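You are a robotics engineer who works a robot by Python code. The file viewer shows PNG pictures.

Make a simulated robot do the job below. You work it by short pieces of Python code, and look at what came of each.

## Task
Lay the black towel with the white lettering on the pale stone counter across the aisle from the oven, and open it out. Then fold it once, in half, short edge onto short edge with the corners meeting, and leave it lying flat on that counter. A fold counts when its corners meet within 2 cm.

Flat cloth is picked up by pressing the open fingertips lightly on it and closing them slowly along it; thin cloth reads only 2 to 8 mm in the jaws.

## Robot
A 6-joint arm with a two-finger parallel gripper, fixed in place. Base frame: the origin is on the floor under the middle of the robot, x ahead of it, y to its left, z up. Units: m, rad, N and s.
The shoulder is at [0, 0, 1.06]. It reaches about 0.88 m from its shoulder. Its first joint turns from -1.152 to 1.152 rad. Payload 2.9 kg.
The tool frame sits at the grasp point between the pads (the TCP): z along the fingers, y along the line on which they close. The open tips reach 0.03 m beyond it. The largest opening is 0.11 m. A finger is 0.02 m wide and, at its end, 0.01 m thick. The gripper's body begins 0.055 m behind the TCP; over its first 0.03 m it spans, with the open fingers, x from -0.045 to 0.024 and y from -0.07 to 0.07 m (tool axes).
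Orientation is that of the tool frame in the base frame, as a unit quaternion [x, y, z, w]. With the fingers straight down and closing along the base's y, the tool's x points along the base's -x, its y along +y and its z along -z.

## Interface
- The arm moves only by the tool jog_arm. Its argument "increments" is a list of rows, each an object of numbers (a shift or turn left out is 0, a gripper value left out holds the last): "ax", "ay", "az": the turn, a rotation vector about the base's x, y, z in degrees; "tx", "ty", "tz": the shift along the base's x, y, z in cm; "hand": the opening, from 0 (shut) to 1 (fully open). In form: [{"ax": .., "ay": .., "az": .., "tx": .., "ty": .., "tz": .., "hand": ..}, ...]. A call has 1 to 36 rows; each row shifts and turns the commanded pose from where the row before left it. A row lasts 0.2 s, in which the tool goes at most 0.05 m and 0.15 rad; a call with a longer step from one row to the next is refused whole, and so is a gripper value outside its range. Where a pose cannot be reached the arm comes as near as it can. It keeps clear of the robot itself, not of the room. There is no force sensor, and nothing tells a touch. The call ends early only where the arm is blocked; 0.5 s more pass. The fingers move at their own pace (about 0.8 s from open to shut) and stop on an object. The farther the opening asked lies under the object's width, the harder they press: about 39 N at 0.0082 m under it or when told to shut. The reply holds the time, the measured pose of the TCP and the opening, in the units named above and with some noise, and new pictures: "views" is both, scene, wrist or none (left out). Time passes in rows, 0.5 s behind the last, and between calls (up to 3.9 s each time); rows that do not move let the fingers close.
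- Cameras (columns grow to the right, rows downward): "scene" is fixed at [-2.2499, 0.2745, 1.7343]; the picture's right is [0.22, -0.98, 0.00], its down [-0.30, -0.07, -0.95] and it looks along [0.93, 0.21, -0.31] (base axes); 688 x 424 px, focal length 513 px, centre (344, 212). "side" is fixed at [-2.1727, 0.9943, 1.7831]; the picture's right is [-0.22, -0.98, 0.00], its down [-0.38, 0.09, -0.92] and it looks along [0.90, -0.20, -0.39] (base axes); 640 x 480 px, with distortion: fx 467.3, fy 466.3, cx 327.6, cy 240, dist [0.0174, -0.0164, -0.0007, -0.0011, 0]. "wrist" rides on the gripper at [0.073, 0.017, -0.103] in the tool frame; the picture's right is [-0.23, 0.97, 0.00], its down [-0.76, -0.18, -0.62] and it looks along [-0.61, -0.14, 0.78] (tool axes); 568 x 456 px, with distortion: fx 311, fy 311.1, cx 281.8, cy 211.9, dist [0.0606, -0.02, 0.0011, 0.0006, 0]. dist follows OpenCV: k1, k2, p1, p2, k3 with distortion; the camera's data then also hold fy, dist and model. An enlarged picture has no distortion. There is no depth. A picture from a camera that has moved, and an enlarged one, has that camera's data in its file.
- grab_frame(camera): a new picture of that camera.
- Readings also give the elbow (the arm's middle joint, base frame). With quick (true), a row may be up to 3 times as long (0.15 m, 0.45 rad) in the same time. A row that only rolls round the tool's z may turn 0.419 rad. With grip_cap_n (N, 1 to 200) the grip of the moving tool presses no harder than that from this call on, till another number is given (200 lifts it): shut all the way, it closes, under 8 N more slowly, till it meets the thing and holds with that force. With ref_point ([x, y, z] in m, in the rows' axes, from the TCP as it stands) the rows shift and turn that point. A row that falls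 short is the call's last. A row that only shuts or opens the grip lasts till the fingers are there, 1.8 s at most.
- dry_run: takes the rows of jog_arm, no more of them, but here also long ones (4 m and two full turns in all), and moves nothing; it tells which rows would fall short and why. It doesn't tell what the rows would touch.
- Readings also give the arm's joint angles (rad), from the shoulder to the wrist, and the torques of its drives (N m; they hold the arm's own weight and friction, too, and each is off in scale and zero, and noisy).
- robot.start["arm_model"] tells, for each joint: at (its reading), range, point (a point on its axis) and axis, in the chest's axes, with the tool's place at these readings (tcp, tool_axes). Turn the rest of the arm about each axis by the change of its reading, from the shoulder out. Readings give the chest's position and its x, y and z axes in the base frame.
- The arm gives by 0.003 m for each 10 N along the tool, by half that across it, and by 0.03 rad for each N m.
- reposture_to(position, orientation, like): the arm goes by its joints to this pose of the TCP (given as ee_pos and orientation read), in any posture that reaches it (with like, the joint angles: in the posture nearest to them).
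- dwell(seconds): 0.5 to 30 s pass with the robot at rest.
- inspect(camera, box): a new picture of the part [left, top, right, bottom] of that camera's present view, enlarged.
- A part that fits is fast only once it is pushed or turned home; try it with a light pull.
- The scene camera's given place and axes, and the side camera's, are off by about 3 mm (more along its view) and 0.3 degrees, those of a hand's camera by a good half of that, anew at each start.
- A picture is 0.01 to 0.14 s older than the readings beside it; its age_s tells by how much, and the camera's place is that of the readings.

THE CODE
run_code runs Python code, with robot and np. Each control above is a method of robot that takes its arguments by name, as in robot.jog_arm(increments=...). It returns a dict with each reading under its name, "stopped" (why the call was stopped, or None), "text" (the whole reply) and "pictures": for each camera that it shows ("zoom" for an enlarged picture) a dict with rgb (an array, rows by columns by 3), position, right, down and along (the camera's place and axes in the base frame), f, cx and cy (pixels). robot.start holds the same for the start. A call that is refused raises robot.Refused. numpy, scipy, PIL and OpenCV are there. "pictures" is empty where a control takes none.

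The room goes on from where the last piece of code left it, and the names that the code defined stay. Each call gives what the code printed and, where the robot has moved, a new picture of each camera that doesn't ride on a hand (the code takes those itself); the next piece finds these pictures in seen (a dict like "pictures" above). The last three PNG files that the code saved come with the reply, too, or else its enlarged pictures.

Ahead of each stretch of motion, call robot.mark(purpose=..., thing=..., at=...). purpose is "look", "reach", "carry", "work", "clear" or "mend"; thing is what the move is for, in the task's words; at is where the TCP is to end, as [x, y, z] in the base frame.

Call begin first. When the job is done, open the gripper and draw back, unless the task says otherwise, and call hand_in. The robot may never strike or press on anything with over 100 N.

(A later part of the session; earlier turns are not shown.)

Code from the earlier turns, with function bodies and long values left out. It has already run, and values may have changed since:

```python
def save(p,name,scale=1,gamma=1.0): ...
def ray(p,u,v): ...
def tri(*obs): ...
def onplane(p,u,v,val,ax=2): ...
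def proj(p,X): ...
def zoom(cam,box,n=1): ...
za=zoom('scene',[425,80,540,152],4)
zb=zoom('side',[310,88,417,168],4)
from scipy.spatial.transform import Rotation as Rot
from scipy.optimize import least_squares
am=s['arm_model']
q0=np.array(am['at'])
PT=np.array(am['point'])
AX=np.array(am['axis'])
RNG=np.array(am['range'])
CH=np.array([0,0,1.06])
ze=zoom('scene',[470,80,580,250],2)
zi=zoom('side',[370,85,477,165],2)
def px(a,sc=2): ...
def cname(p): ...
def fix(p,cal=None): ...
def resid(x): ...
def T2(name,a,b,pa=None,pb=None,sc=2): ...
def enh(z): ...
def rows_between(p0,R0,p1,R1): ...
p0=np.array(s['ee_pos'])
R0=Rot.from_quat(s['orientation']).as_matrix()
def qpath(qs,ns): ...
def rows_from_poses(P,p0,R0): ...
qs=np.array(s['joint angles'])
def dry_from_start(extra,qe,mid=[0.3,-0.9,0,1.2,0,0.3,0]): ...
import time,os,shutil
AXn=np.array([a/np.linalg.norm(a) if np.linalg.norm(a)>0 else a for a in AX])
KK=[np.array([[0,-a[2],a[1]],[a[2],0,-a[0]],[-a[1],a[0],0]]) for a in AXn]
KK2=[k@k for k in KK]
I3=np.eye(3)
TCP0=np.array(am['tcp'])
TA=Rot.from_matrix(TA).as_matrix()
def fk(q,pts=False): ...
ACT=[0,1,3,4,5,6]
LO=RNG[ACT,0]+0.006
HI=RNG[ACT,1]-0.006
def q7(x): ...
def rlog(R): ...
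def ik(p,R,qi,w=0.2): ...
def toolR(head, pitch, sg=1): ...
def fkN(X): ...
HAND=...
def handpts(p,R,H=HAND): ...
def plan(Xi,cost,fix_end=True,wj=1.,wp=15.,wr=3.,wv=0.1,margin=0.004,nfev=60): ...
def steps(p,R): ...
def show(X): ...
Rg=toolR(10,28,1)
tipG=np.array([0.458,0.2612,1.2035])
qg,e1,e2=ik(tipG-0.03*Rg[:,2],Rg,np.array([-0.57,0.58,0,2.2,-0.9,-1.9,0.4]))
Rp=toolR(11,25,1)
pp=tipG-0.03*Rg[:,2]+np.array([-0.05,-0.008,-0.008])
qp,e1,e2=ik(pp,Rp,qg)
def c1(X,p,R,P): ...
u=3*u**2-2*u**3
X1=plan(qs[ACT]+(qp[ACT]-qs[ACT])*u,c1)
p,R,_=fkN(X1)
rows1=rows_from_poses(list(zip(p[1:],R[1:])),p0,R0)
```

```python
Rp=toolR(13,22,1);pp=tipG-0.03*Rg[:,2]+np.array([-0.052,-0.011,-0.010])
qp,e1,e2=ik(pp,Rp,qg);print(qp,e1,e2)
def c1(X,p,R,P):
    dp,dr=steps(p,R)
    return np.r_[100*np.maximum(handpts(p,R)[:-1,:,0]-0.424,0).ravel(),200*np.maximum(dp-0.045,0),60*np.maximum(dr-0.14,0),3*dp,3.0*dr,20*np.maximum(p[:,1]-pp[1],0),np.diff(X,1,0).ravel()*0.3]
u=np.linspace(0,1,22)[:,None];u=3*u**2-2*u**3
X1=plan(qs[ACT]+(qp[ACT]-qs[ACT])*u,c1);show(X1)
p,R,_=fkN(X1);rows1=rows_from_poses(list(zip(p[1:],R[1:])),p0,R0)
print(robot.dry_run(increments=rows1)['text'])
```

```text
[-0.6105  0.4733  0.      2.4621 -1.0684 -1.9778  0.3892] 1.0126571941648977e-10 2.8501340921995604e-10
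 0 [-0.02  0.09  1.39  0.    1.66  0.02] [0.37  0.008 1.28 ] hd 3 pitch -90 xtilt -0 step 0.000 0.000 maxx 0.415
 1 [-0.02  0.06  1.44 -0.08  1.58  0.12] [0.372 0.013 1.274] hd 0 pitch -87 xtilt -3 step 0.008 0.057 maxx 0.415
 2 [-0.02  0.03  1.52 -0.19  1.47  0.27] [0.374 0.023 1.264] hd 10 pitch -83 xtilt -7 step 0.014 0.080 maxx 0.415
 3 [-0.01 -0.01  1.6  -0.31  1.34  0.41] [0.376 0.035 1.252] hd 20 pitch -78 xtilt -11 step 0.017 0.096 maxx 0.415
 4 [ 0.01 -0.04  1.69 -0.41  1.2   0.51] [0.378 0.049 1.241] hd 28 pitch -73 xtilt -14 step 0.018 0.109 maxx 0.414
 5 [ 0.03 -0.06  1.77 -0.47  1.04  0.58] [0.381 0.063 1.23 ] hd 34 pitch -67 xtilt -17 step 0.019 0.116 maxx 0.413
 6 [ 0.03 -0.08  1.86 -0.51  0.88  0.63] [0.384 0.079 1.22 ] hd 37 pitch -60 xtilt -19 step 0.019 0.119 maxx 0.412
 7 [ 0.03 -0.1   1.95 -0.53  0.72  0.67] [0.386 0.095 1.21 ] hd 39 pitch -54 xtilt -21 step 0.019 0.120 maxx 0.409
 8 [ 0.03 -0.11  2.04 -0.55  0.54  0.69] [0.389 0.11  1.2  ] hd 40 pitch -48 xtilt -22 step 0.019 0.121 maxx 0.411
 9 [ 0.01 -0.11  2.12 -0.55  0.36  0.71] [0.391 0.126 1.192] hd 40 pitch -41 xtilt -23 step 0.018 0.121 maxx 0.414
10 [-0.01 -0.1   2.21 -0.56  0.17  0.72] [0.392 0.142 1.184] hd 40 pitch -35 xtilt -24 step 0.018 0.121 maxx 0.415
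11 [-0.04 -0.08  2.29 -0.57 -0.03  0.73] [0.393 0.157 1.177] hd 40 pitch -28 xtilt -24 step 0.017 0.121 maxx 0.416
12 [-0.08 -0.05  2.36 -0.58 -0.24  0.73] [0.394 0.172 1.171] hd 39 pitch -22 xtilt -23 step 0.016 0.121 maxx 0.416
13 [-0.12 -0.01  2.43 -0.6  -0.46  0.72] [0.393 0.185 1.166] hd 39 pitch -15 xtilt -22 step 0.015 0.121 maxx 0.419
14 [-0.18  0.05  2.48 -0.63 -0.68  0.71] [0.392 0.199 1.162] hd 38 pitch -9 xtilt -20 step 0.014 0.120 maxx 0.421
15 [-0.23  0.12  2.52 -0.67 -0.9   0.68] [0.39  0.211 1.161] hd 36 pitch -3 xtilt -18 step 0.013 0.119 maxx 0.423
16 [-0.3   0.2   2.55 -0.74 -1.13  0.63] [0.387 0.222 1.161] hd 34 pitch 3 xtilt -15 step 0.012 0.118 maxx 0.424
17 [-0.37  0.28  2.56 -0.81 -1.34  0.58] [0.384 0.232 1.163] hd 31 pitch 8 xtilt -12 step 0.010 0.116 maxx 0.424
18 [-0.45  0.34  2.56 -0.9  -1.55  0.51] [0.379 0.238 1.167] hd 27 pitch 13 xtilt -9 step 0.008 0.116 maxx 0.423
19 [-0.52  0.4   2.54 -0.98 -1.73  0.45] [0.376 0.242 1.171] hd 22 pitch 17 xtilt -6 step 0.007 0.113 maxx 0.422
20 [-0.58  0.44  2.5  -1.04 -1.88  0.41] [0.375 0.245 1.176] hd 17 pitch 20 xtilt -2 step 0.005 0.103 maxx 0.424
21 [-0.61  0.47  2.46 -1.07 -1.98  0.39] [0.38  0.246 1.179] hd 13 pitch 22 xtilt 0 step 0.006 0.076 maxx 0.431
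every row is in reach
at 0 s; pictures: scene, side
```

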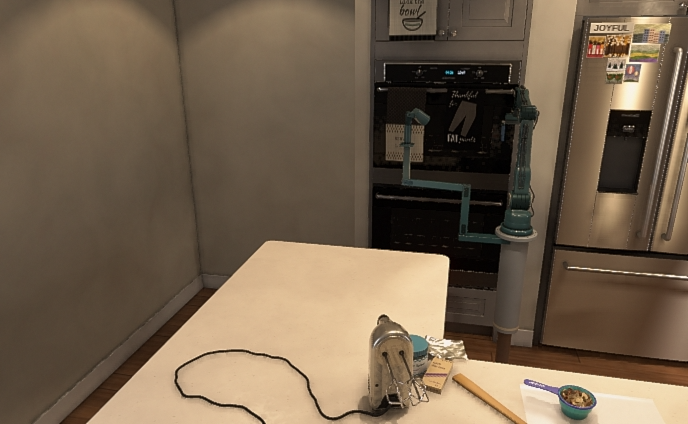

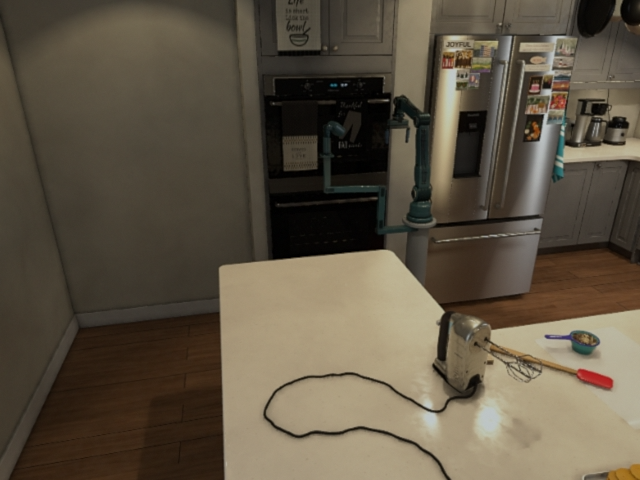

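```python
LOG=[]
def state(r):
    return np.array(r['ee_pos']),Rot.from_quat(r['orientation']).as_matrix(),np.array(r['joint angles'])
def run(rows,**kw):
    global last
    r=robot.jog_arm(increments=rows,**kw);last=r;LOG.append((rows,kw,{k:v for k,v in r.items() if k!='pictures'}));print(r['text']);return r
for i,rw in enumerate(rows1): rw['hand']=float(np.interp(i,[4,12],[1,0.73]))
robot.mark(purpose='reach',thing='black towel with the white lettering',at=[float(v) for v in tipG-0.03*Rg[:,2]])
r=run(rows1,views='wrist')
pc,Rc,qc=state(r);print(pc-pp,np.degrees(rlog(Rc@Rp.T)),fk(qc)[0]-pc)
w1=r['pictures']['wrist'];save(w1,'w.png',2,0.55)
y1=zoom('side',[320,100,427,180],2);save(y1,'b.png',2,0.5)
y2=zoom('scene',[425,100,540,171],2);save(y2,'a.png',2,0.5)
```

```text
t: 4.7
ee_pos: [0.3797, 0.2461, 1.1794]
orientation: [0.35, 0.439, 0.646, 0.517]
opening: 0.0801
joint angles: [-0.613, 0.473, 0.0, 2.461, -1.091, -1.979, 0.365]
joint torques: [0.22, -9.0, 0.17, -2.32, -0.35, -0.47, 0.04]
elbow: [0.1567, 0.1093, 1.3776]
joints allow a turn about the tool's z of: [2.618, -3.316]
chest position: [-0.0004, 0.0, 1.0611]
chest axes: [[1.0, 0.0, 0.0], [0.0, 1.0, 0.0], [0.0, 0.0, 1.0]]
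[-0.0002  0.0005 -0.    ] [-0.1673  0.2884 -0.2744] [-0.0001  0.0002  0.0002]
at 5 s; pictures: scene, side, w.png, b.png, a.png
```

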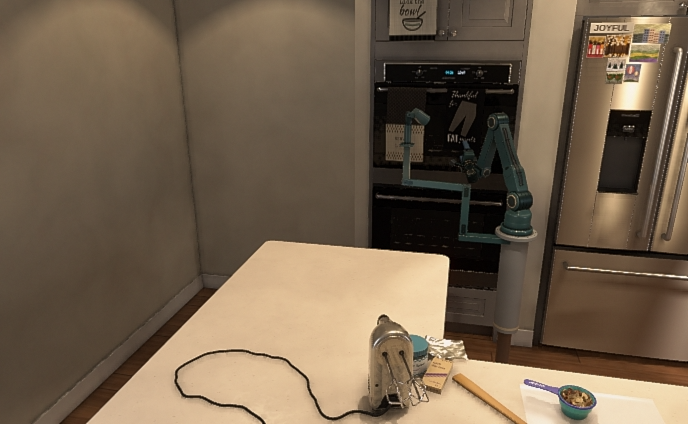

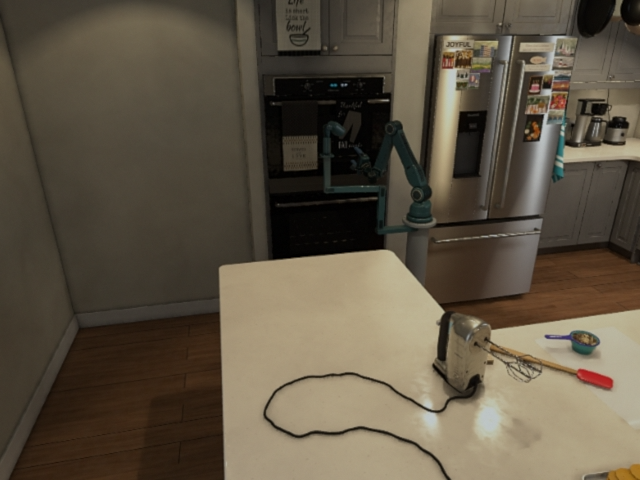

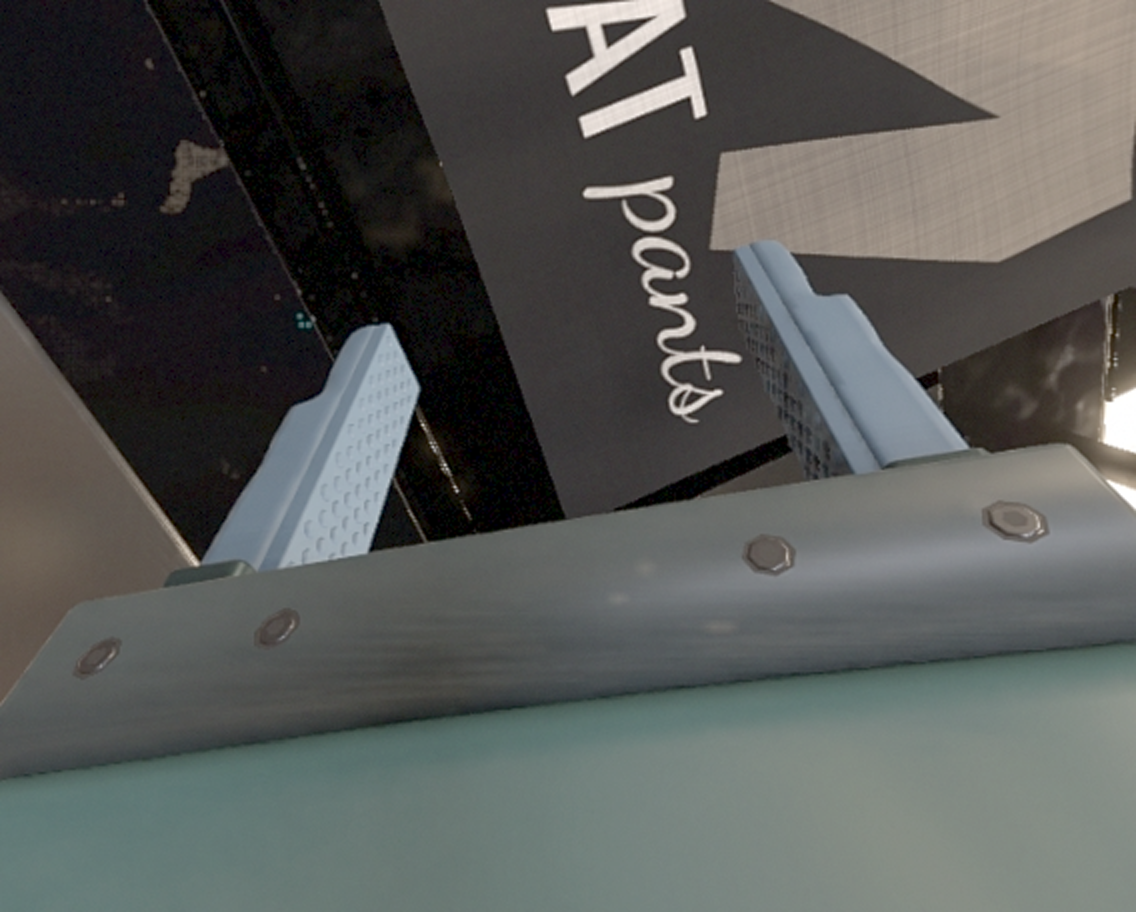

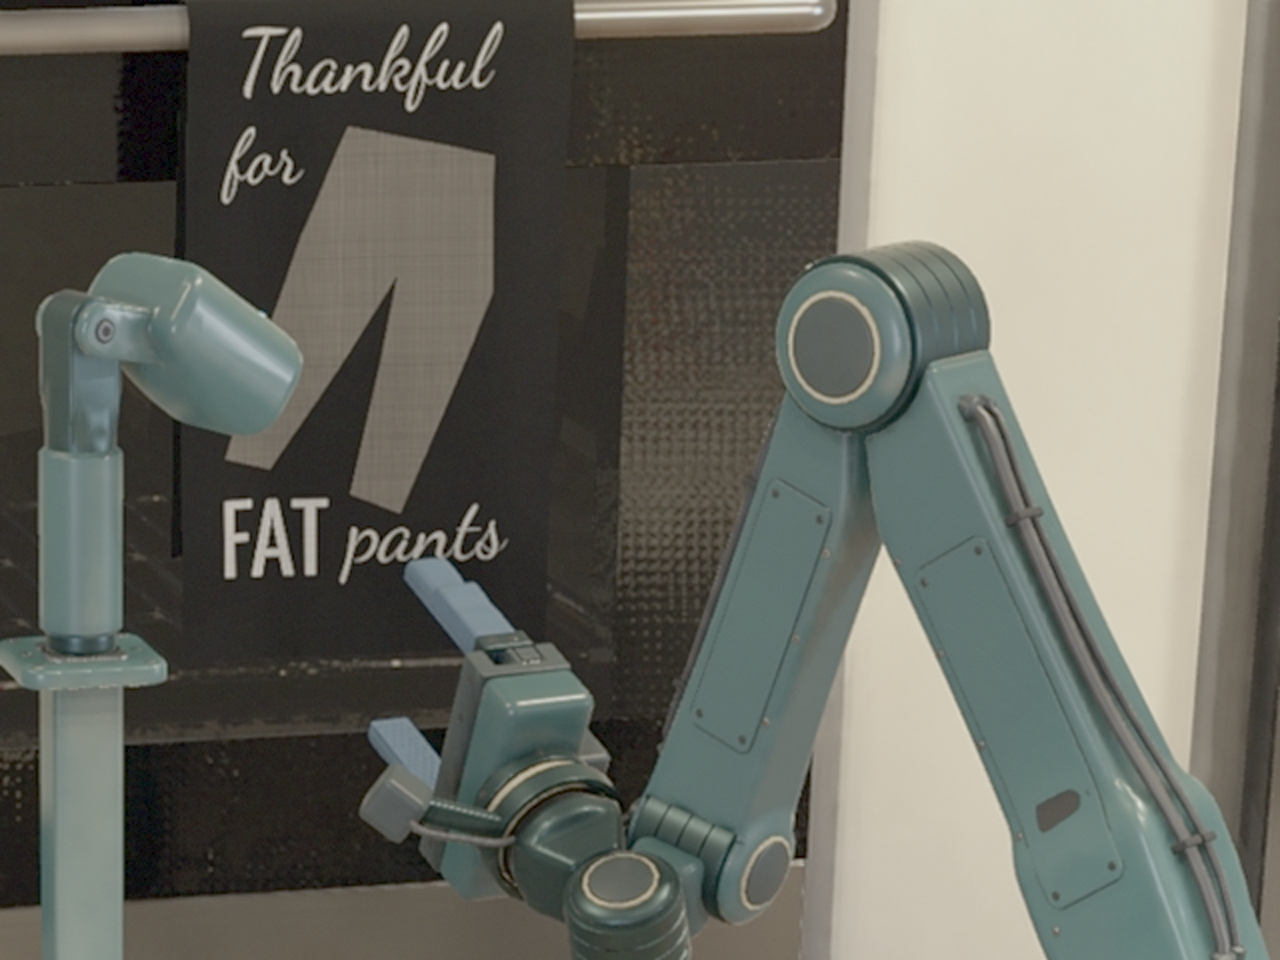

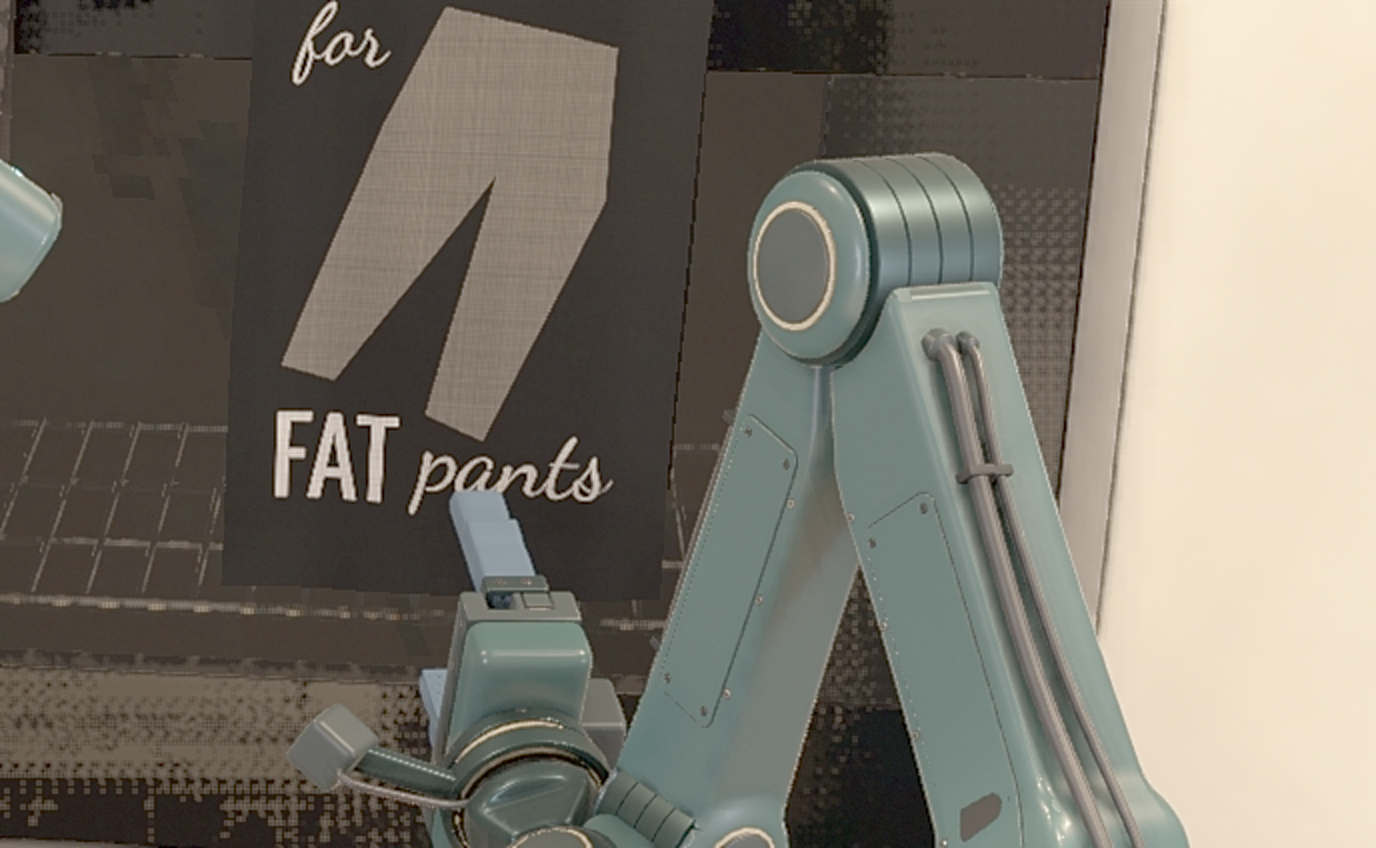

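```python
for nm,w,a,b in [('crotch',(997,117),(498,410),(517,419)),('legR',(710,249),(486,671),(521,657)),('legin',(722,152),(429,644),(469,636)),('p',(585,191),(415,741),(461,724))]:
    X,e=tri((w1,*px(w)),(fix(za),*px(a)),(fix(zb),*px(b)));print(nm,X,np.round(e,4))
for w in [(383,2),(430,130),(475,260),(520,385),(566,518)]:
    print(onplane(w1,*px(w),1.1795,2),onplane(w1,*px(w),0.445,0))
for X in [(0.4495,0.3527,1.18),(0.4575,0.1665,1.179),(0.445,0.26,1.1795)]: print(proj(w1,X)*2)
for sgn in (1,-1):
    for dx in (.01,-.01): print(proj(w1,pc+Rc@np.array([dx,sgn*0.04,0.03]))*2)
```

```text
crotch [0.4453 0.2486 1.3606] [0.0009 0.0003 0.0006]
legR [0.4389 0.2459 1.2486] [0.0009 0.0002 0.0007]
legin [0.4417 0.2709 1.2593] [0.0014 0.0002 0.0012]
p [0.4428 0.274  1.2165] [0.0012 0.0004 0.0011]
[0.4267 0.3237 1.1795] [0.445  0.3273 1.182 ]
[0.4273 0.2987 1.1795] [0.445  0.2994 1.1819]
[0.4329 0.2674 1.1795] [0.445  0.2656 1.1811]
[0.4359 0.2294 1.1795] [0.445  0.2261 1.1807]
[0.4444 0.1753 1.1795] [0.445  0.175  1.1796]
[[ 323.522  -124.9217]]
[[560.5764 520.5312]]
[[476.541  280.6298]]
[[726.8072 238.5421]]
[[732.1065 317.999 ]]
[[385.2374 312.8148]]
[[416.763  380.7456]]
at 5 s; pictures: none, as the robot has not moved
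```

```python
tipG=np.array([0.4525,0.2605,1.2045]);pg=tipG-0.03*Rg[:,2]
qg,e1,e2=ik(pg,Rg,qg);print(qg,e1,e2)
from scipy.spatial.transform import Slerp
def interp(pa,Ra,pb,Rb,us):
    sl=Slerp([0,1],Rot.from_matrix([Ra,Rb]));return [(pa+(pb-pa)*u,sl(u).as_matrix()) for u in us]
CMD=[pp.copy(),Rp.copy()]
P=interp(pp,Rp,pg,Rg,[0.2,0.55,0.85,1.0])
rows=rows_from_poses(P,*CMD)+[dict(hand=0.0)]
print(robot.dry_run(increments=rows)['text'])
r=run(rows,views='wrist');CMD=[pg.copy(),Rg.copy()]
pc,Rc,qc=state(r);print(pc-pg,np.degrees(rlog(Rc@Rg.T)))
w2=robot.grab_frame(camera='wrist')['pictures']['wrist'];save(w2,'w.png',2,0.55)
y1=zoom('side',[320,100,427,180],2);save(y1,'b.png',2,0.5)
y2=zoom('scene',[425,100,540,171],2);save(y2,'a.png',2,0.5)
```

```text
[-0.5733  0.5586  0.      2.2714 -1.0484 -1.9775  0.3647] 6.630052089533573e-08 7.461452722359594e-07
every row is in reach
t: 7.0
ee_pos: [0.4276, 0.2567, 1.1889]
orientation: [0.333, 0.393, 0.656, 0.551]
opening: 0.0018
joint angles: [-0.578, 0.564, 0.0, 2.265, -1.065, -1.984, 0.347]
joint torques: [0.39, -10.7, 0.17, -2.56, -0.38, -0.39, 0.02]
elbow: [0.1845, 0.1203, 1.356]
joints allow a turn about the tool's z of: [2.618, -3.316]
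chest position: [-0.0004, 0.0, 1.0611]
chest axes: [[1.0, 0.0, 0.0], [0.0, 1.0, 0.0], [0.0, 0.0, 1.0]]
[ 0.0012  0.0008 -0.0015] [ 0.2093  0.0714 -0.1877]
at 8 s; pictures: scene, side, w.png, b.png, a.png
```

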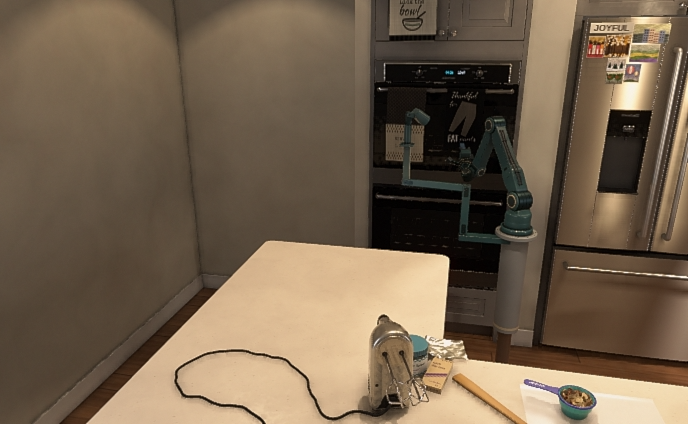

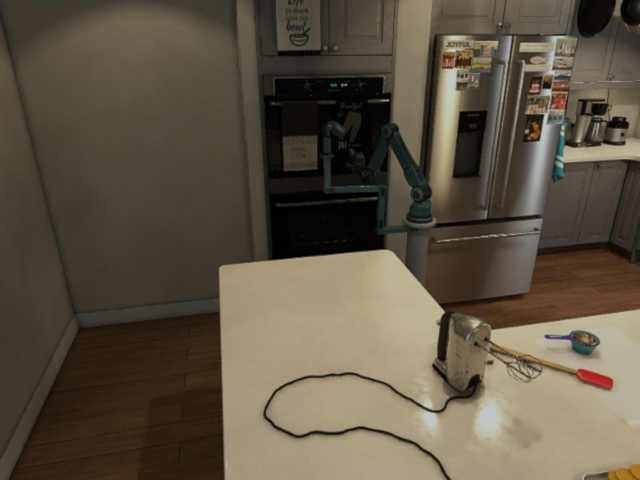

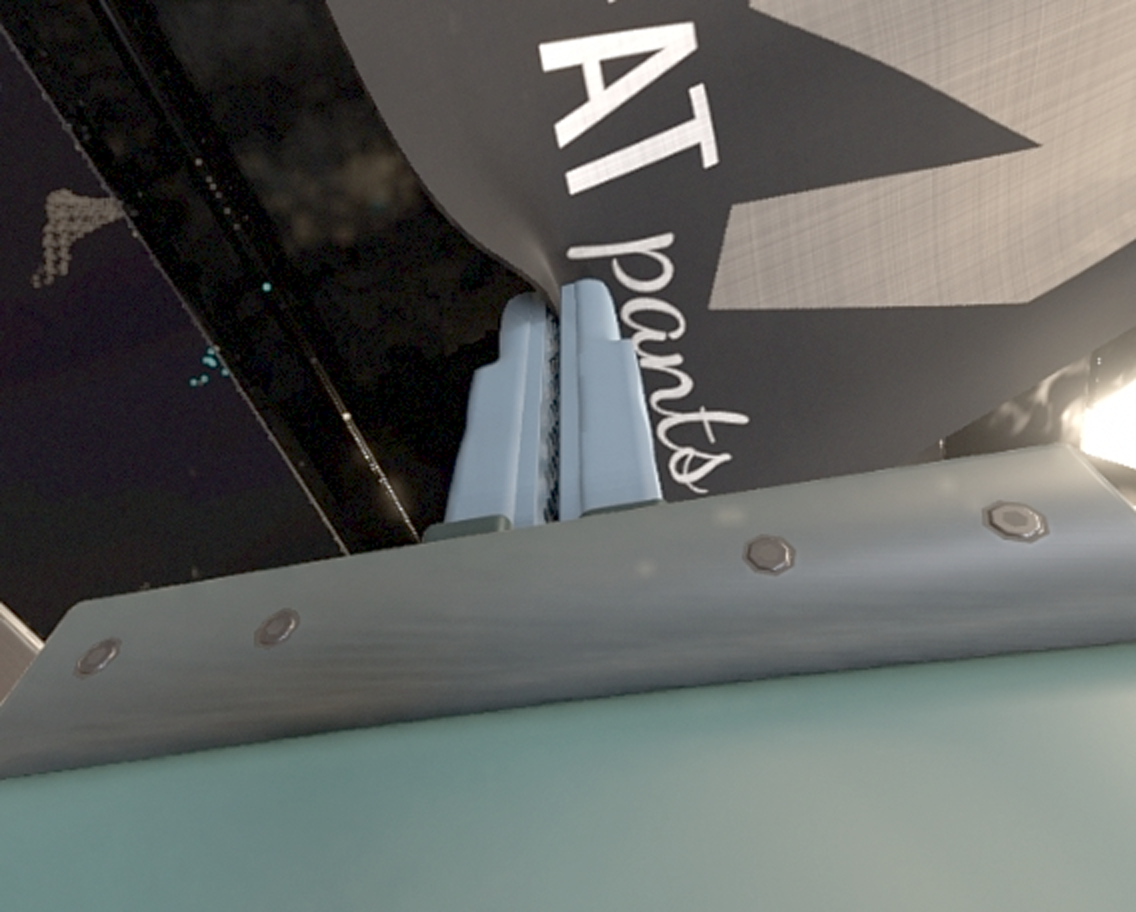

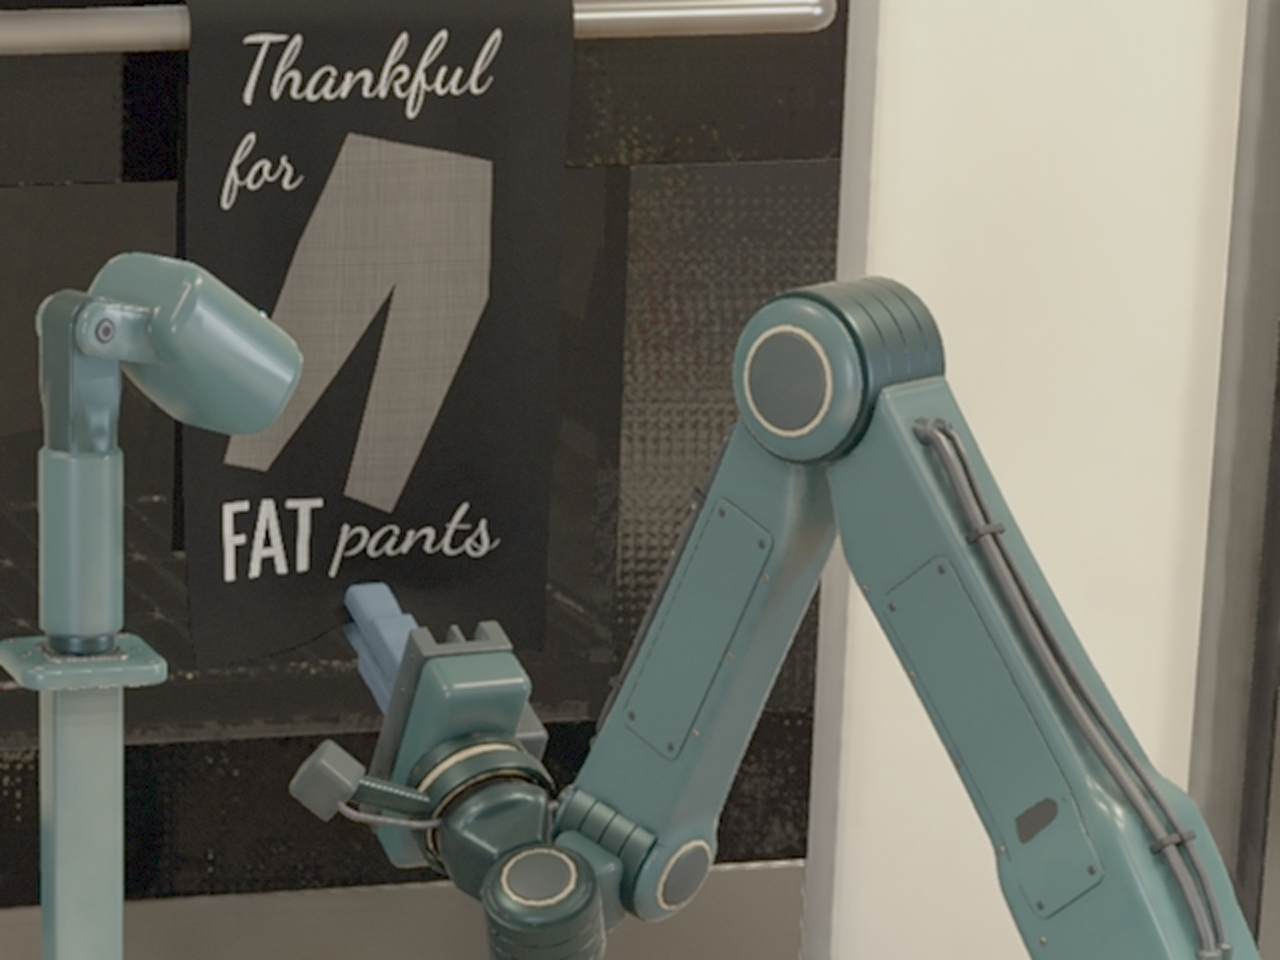

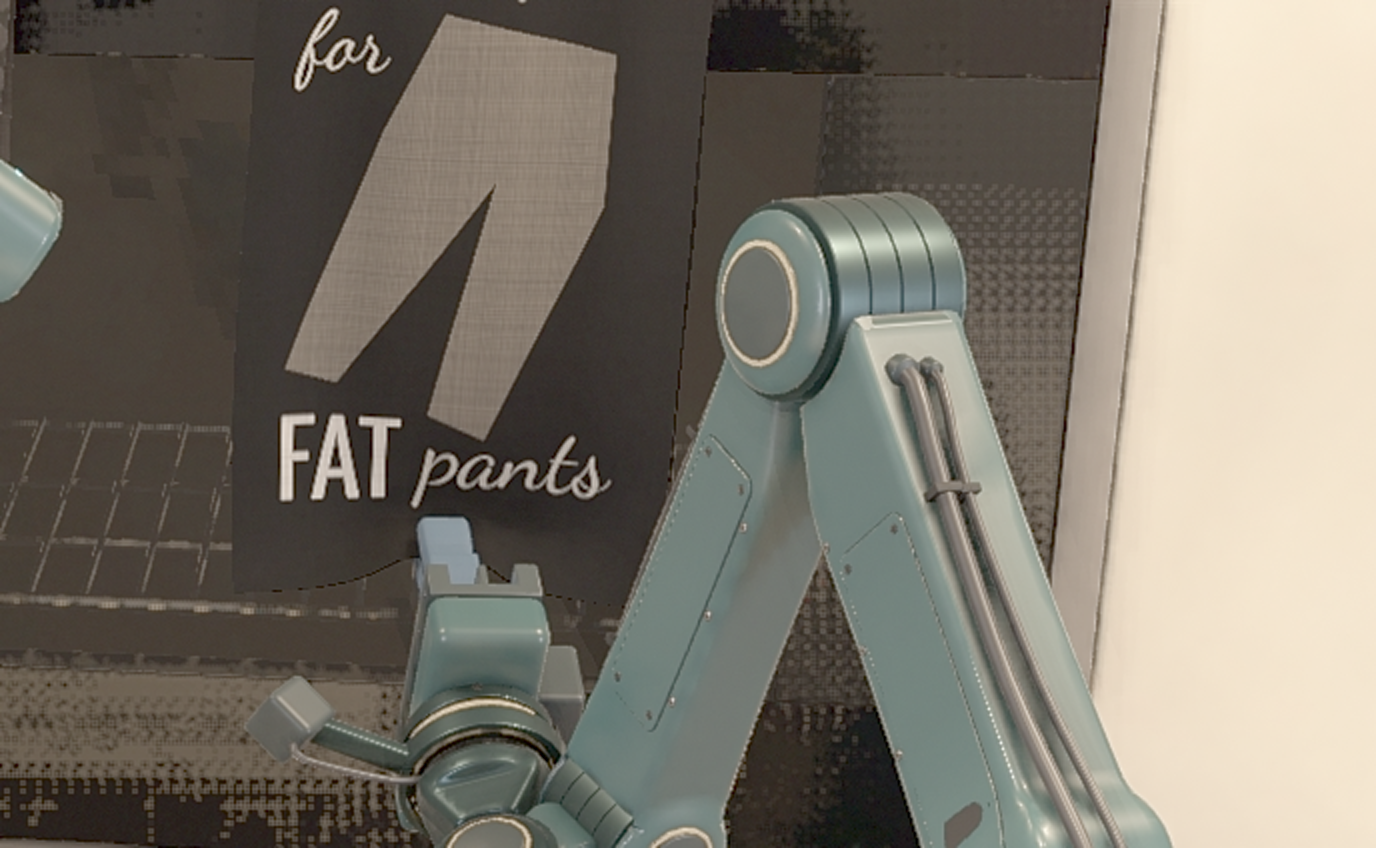

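```python
zw=zoom('wrist',[220,110,330,198],4);save(zw,'w.png',2,0.55)
for d in (0.03,0.025,0.02,0.015,0.01,0.0):
    print(d,[np.round(proj(zw,pc+Rc@np.array([dx,0,d]))[0]*2) for dx in (0.01,0,-0.01)])
```

```text
0.03 [array([571., 313.]), array([622., 505.]), array([669., 682.])]
0.025 [array([569., 364.]), array([621., 559.]), array([669., 738.])]
0.02 [array([567., 418.]), array([621., 616.]), array([670., 797.])]
0.015 [array([564., 475.]), array([620., 676.]), array([671., 860.])]
0.01 [array([562., 535.]), array([619., 739.]), array([672., 926.])]
0.0 [array([557., 668.]), array([618., 878.]), array([ 673., 1069.])]
at 8 s; pictures: w.png
```

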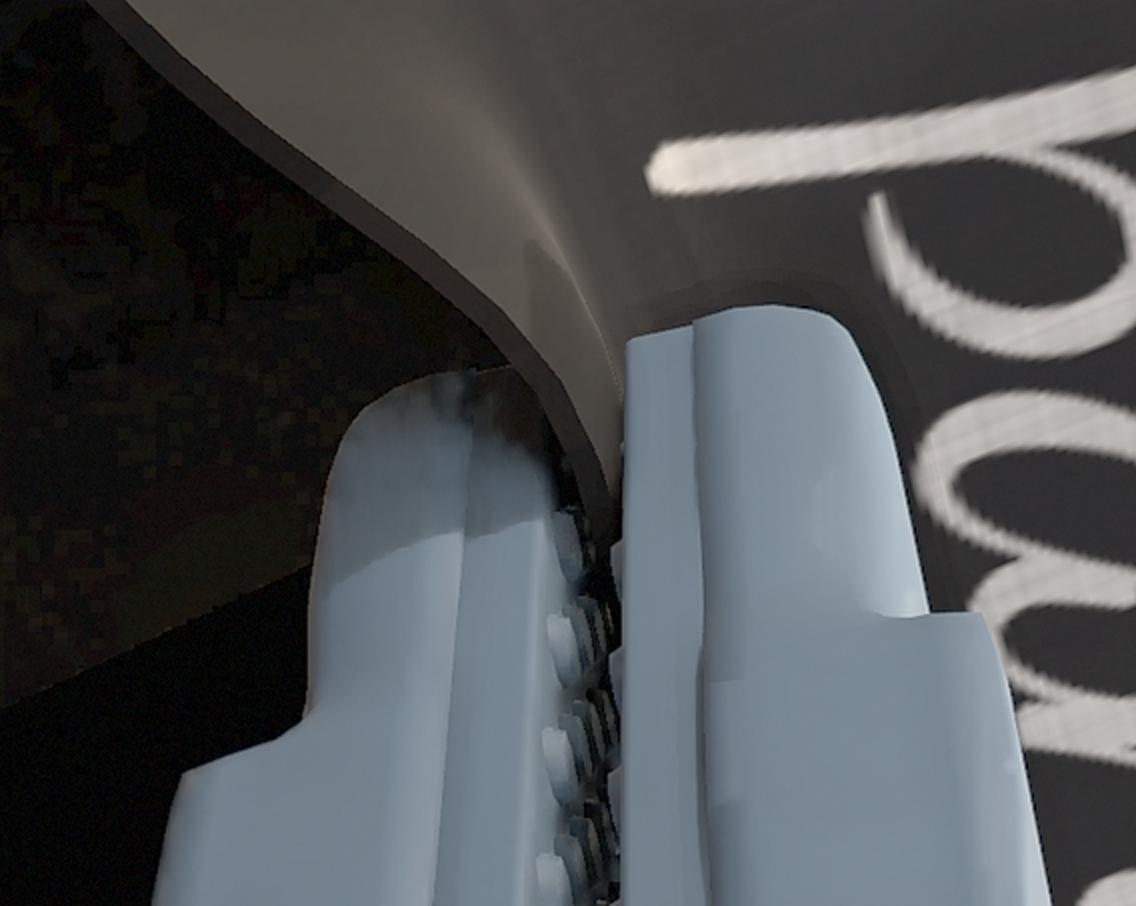

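```python
AZ=138.
def pol(r,z,az=None):
    a=np.radians(AZ if az is None else az);return np.array([r*np.cos(a),r*np.sin(a),z])
Rh=toolR(AZ,0,1);ph=pol(0.42,1.65)
res={}
for s5 in (1,-1):
    qh,e1,e2=ik(ph,Rh,np.array([0.73,-0.7,0,1.1,0,-1.8,-1.57]));print(qh,e1,e2)
    break
for q in ([0,-0.2,0,0.5,-1.4,0,0],[0,-0.2,0,0.5,1.4,0,0]):
    p_,R_=fk(np.array(q));print(q,p_,R_[:,2],R_[:,0])
qs_mid=[]
for p_,h_,t_ in [((0.33,0.25,1.40),10,10),((0.25,0.24,1.62),25,0),((0.12,0.24,1.72),55,8),((-0.03,0.24,1.76),95,15),((-0.2,0.26,1.72),125,8)]:
    sols=[]
    for k in range(30):
        qi=q7(np.random.uniform(LO,HI));q,e1,e2=ik(np.array(p_),toolR(h_,t_,1),qi)
        if e1<1e-3 and e2<1e-2 and not any(np.abs(q-x).max()<0.05 for x in sols): sols.append(q)
    print(p_,h_,t_,[np.round(x[ACT],2) for x in sols])
```

```text
[ 0.733  -0.7999  0.      0.9694  0.0006 -1.7402 -1.5702] 4.2336869356027284e-10 5.972017155311622e-10
[0, -0.2, 0, 0.5, -1.4, 0, 0] [0.0154 0.2579 1.7176] [0.0502 0.9854 0.1624] [ 0.9553  0.     -0.2955]
[0, -0.2, 0, 0.5, 1.4, 0, 0] [ 0.0154 -0.2579  1.7177] [ 0.0501 -0.9855  0.1623] [ 0.9554 -0.0001 -0.2954]
(0.33, 0.25, 1.4) 10 10 []
(0.25, 0.24, 1.62) 25 0 []
(0.12, 0.24, 1.72) 55 8 []
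(-0.03, 0.24, 1.76) 95 15 []
(-0.2, 0.26, 1.72) 125 8 [array([ 0.39, -0.27,  0.2 , -1.22, -0.97, -2.82]), array([ 0.94, -0.58,  0.83,  0.2 , -1.68, -1.38])]
at 8 s; pictures: none, as the robot has not moved
```

```python
print('fridge',T2('water',(1205,244),(1229,492),ze,zi))
def hp(R):
    z=R[:,:,2];return np.degrees(np.unwrap(np.arctan2(z[:,1],z[:,0]))),np.degrees(np.arcsin(z[:,2]))
xg=qc[ACT].copy();xg=qg[ACT].copy()
qa,e1,e2=ik(np.array([0.14,-0.19,1.745]),toolR(-58,10,1),np.array([0.2,-0.2,0,0.6,1.0,0.5,0.5]));print(qa,e1,e2)
qm,e1,e2=ik(np.array([0.30,0.16,1.56]),toolR(22,5,1),np.array([-0.5,-0.4,0,1.6,0,0,1.5]));print(qm,e1,e2)
N=30
def cA(X,p,R,P):
    dp,dr=steps(p,R);h,t=hp(R)
    tips=p+0.03*R[:,:,2]
    return np.r_[200*np.maximum(dp-0.046,0),60*np.maximum(dr-0.14,0),4*dp,1.5*dr,2.0*R[:,2,0],0.02*np.maximum(t-np.interp(np.arange(len(t)),[0,8],[30,15]),0),
        8*(p[12]-np.array([0.31,0.17,1.53])),8*(p[20]-np.array([0.25,0.02,1.73])),2*np.maximum(0.5-X[:,2],0),np.diff(X,1,0).ravel()*0.3]
Xi=np.array([xg]+qpath([xg,qm[ACT],qa[ACT]],[13,N-13]))
XA=plan(Xi,cA);show(XA)
p,R,_=fkN(XA);rowsA=rows_from_poses(list(zip(p[1:],R[1:])),*CMD)
print(robot.dry_run(increments=rowsA)['text'])
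```

```text
water [ 0.4725 -0.5199  1.3109] [0.0001 0.0001]
fridge [ 0.4725 -0.5199  1.3109]
[ 1.111  -0.2934  0.      0.7599 -0.2072  0.9218  1.7535] 0.003697539190084412 0.02758701827115436
[-0.8287 -0.453   0.      1.6476  0.4583  0.252   1.4068] 1.0188311011709594e-09 7.689400867202716e-09
 0 [-0.57  0.56  2.27 -1.05 -1.98  0.36] [0.426 0.256 1.19 ] hd 10 pitch 28 xtilt -0 step 0.000 0.000 maxx 0.483
 1 [-0.54  0.52  2.31 -1.01 -1.91  0.43] [0.424 0.25  1.196] hd 13 pitch 27 xtilt -0 step 0.008 0.045 maxx 0.480
 2 [-0.49  0.45  2.35 -0.95 -1.8   0.54] [0.421 0.241 1.207] hd 17 pitch 27 xtilt -0 step 0.015 0.069 maxx 0.474
 3 [-0.44  0.35  2.4  -0.86 -1.65  0.67] [0.415 0.23  1.223] hd 21 pitch 26 xtilt -0 step 0.020 0.079 maxx 0.467
 4 [-0.38  0.24  2.42 -0.76 -1.49  0.83] [0.408 0.219 1.244] hd 25 pitch 24 xtilt -0 step 0.025 0.077 maxx 0.457
 5 [-0.33  0.1   2.43 -0.65 -1.31  0.99] [0.4   0.209 1.269] hd 29 pitch 23 xtilt -1 step 0.029 0.067 maxx 0.447
 6 [-0.3  -0.03  2.41 -0.55 -1.12  1.15] [0.39 0.2  1.3 ] hd 31 pitch 21 xtilt -0 step 0.033 0.053 maxx 0.434
 7 [-0.28 -0.16  2.36 -0.45 -0.93  1.29] [0.379 0.193 1.333] hd 32 pitch 19 xtilt -0 step 0.036 0.039 maxx 0.421
 8 [-0.29 -0.26  2.3  -0.37 -0.75  1.39] [0.367 0.188 1.37 ] hd 33 pitch 17 xtilt -0 step 0.039 0.027 maxx 0.408
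 9 [-0.3  -0.35  2.22 -0.31 -0.57  1.48] [0.354 0.182 1.409] hd 33 pitch 16 xtilt -0 step 0.041 0.020 maxx 0.394
10 [-0.32 -0.41  2.12 -0.25 -0.41  1.53] [0.341 0.176 1.448] hd 32 pitch 16 xtilt -0 step 0.042 0.017 maxx 0.380
11 [-0.33 -0.46  2.02 -0.21 -0.26  1.57] [0.328 0.168 1.486] hd 31 pitch 15 xtilt -0 step 0.041 0.020 maxx 0.368
12 [-0.33 -0.49  1.91 -0.18 -0.12  1.6 ] [0.316 0.157 1.523] hd 29 pitch 15 xtilt -0 step 0.040 0.026 maxx 0.356
13 [-0.31 -0.5   1.8  -0.16  0.01  1.61] [0.306 0.143 1.557] hd 27 pitch 15 xtilt -0 step 0.038 0.036 maxx 0.346
14 [-0.28 -0.5   1.7  -0.15  0.12  1.63] [0.297 0.126 1.588] hd 25 pitch 14 xtilt -0 step 0.037 0.044 maxx 0.338
15 [-0.23 -0.5   1.58 -0.16  0.23  1.64] [0.289 0.107 1.616] hd 22 pitch 14 xtilt -0 step 0.035 0.051 maxx 0.331
16 [-0.16 -0.49  1.47 -0.17  0.33  1.66] [0.281 0.088 1.643] hd 19 pitch 14 xtilt -0 step 0.034 0.058 maxx 0.323
17 [-0.09 -0.47  1.36 -0.18  0.43  1.69] [0.273 0.068 1.667] hd 15 pitch 14 xtilt -0 step 0.032 0.066 maxx 0.316
18 [-0.01 -0.45  1.25 -0.2   0.51  1.71] [0.264 0.048 1.688] hd 11 pitch 14 xtilt -0 step 0.030 0.074 maxx 0.308
19 [ 0.08 -0.43  1.15 -0.21  0.59  1.73] [0.255 0.028 1.706] hd 6 pitch 14 xtilt -0 step 0.029 0.082 maxx 0.300
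20 [ 0.17 -0.41  1.06 -0.23  0.66  1.75] [0.246 0.007 1.72 ] hd 1 pitch 14 xtilt -0 step 0.027 0.093 maxx 0.290
21 [ 0.27 -0.39  0.99 -0.23  0.72  1.76] [ 0.235 -0.016  1.731] hd -5 pitch 13 xtilt -0 step 0.027 0.106 maxx 0.279
22 [ 0.37 -0.38  0.93 -0.23  0.77  1.77] [ 0.224 -0.039  1.737] hd -12 pitch 13 xtilt -0 step 0.027 0.114 maxx 0.267
23 [ 0.48 -0.37  0.89 -0.22  0.82  1.76] [ 0.212 -0.062  1.742] hd -19 pitch 13 xtilt 0 step 0.027 0.119 maxx 0.253
24 [ 0.59 -0.36  0.86 -0.21  0.85  1.76] [ 0.2   -0.086  1.745] hd -26 pitch 12 xtilt 0 step 0.026 0.120 maxx 0.239
25 [ 0.7  -0.35  0.83 -0.2   0.87  1.75] [ 0.188 -0.108  1.746] hd -33 pitch 12 xtilt 0 step 0.026 0.119 maxx 0.224
26 [ 0.8  -0.34  0.81 -0.19  0.89  1.75] [ 0.175 -0.13   1.747] hd -39 pitch 11 xtilt 0 step 0.025 0.113 maxx 0.208
27 [ 0.9  -0.33  0.79 -0.19  0.91  1.75] [ 0.163 -0.151  1.747] hd -45 pitch 11 xtilt 0 step 0.024 0.104 maxx 0.193
28 [ 0.99 -0.31  0.78 -0.19  0.91  1.75] [ 0.152 -0.169  1.746] hd -50 pitch 10 xtilt 0 step 0.021 0.090 maxx 0.178
29 [ 1.07 -0.3   0.77 -0.2   0.92  1.75] [ 0.143 -0.183  1.746] hd -54 pitch 10 xtilt -0 step 0.017 0.070 maxx 0.166
30 [ 1.11 -0.29  0.76 -0.21  0.92  1.75] [ 0.137 -0.192  1.745] hd -56 pitch 10 xtilt -0 step 0.010 0.042 maxx 0.163
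would fall short: row 5, 20, 21, 22, 23, 24, 25, 26, 27, 28, 29, 30 (row 5: joint 4 at its end (1 is at the shoulder); short by 0.008 m and 0.017 rad; another posture of the arm reaches the last pose)
at 8 s; pictures: scene, side
```

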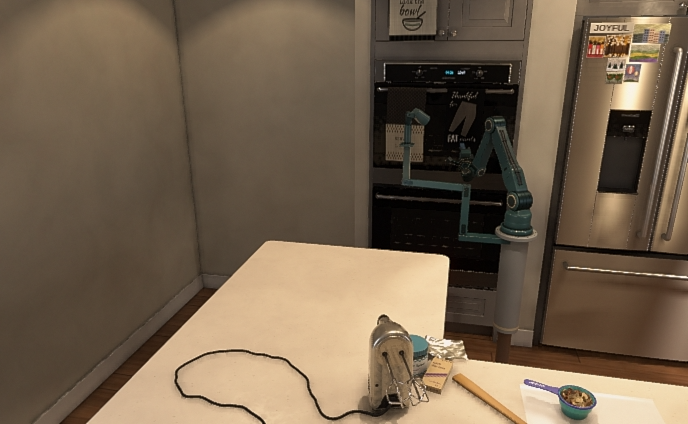

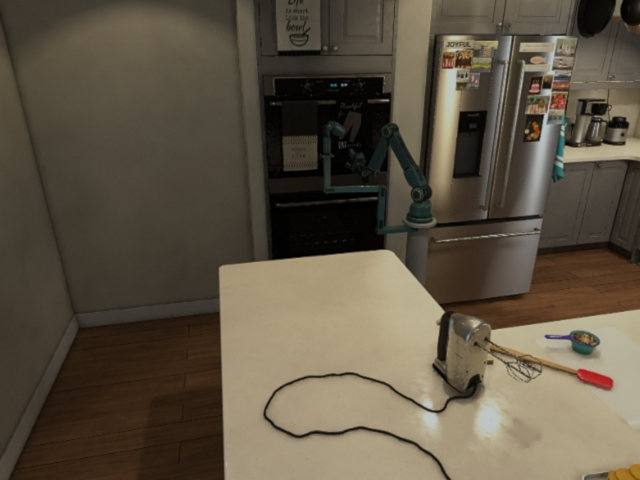

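```python
def jacN(X):
    N=len(X);R=np.tile(I3,(N,1,1));t=np.zeros((N,3));P=[];A=[]
    for j,i in enumerate(ACT):
        P.append(R@PT[i]+t+CH);A.append(R@AXn[i])
        d=(X[:,j]-q0[i])[:,None,None];Ri=I3+np.sin(d)*KK[i]+(1-np.cos(d))*KK2[i]
        t=np.einsum('nij,nj->ni',R,PT[i]-Ri@PT[i])+t;R=R@Ri
    p=R@TCP0+t+CH;P=np.stack(P,2);A=np.stack(A,2)
    return np.concatenate([np.cross(A,p[:,:,None]-P,axis=1),A],1)
def detN(X): return np.linalg.det(jacN(np.atleast_2d(X)))*1000
print('X1',np.round(detN(X1),1));print('XA',np.round(detN(XA),1))
print('hang',detN(qh[ACT]))
for q in ([0.73,-1.0,0.5,0,-1.2,-1.57],[0.73,-1.2,0.4,0,-0.3,-1.57],[0.73,-1.4,0.4,0,-1.3,-1.57],[0.73,-1.46,0.3,0,-1.9,-1.57],[0.73,-1.46,0.04,0,-1.72,-1.57],[0.73,-1.46,0.04,0,-1.5,-1.57]):
    print(q,detN(np.array(q)),fk(q7(np.array(q)))[0])
```

```text
X1 [  3.7   0.9  -3.1  -7.4 -11.7 -15.7 -19.  -21.5 -22.9 -23.3 -22.6 -20.8 -18.2 -15.  -11.3  -7.4  -3.5   0.4   4.1   7.6  10.7  13. ]
XA [ 16.1  14.   10.7   6.8   2.8  -1.2  -4.8  -7.9 -10.4 -12.  -12.6 -12.4 -11.4  -9.8  -7.9  -5.9  -3.9  -2.1  -0.6   0.7   1.6   2.4   2.8   3.1   3.2   3.2
   3.1   2.9   2.7   2.5   2.3]
hang [-8.0901]
[0.73, -1.0, 0.5, 0, -1.2, -1.57] [4.0938] [-0.4978  0.4456  1.5176]
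[0.73, -1.2, 0.4, 0, -0.3, -1.57] [13.0166] [-0.5629  0.5039  1.5084]
[0.73, -1.4, 0.4, 0, -1.3, -1.57] [3.2717] [-0.5855  0.524   1.1617]
[0.73, -1.46, 0.3, 0, -1.9, -1.57] [-3.2391] [-0.5041  0.4512  1.0274]
[0.73, -1.46, 0.04, 0, -1.72, -1.57] [1.5256] [-0.5035  0.4507  0.9467]
[0.73, -1.46, 0.04, 0, -1.5, -1.57] [-0.5222] [-0.5362  0.4799  0.9517]
at 8 s; pictures: none, as the robot has not moved
```

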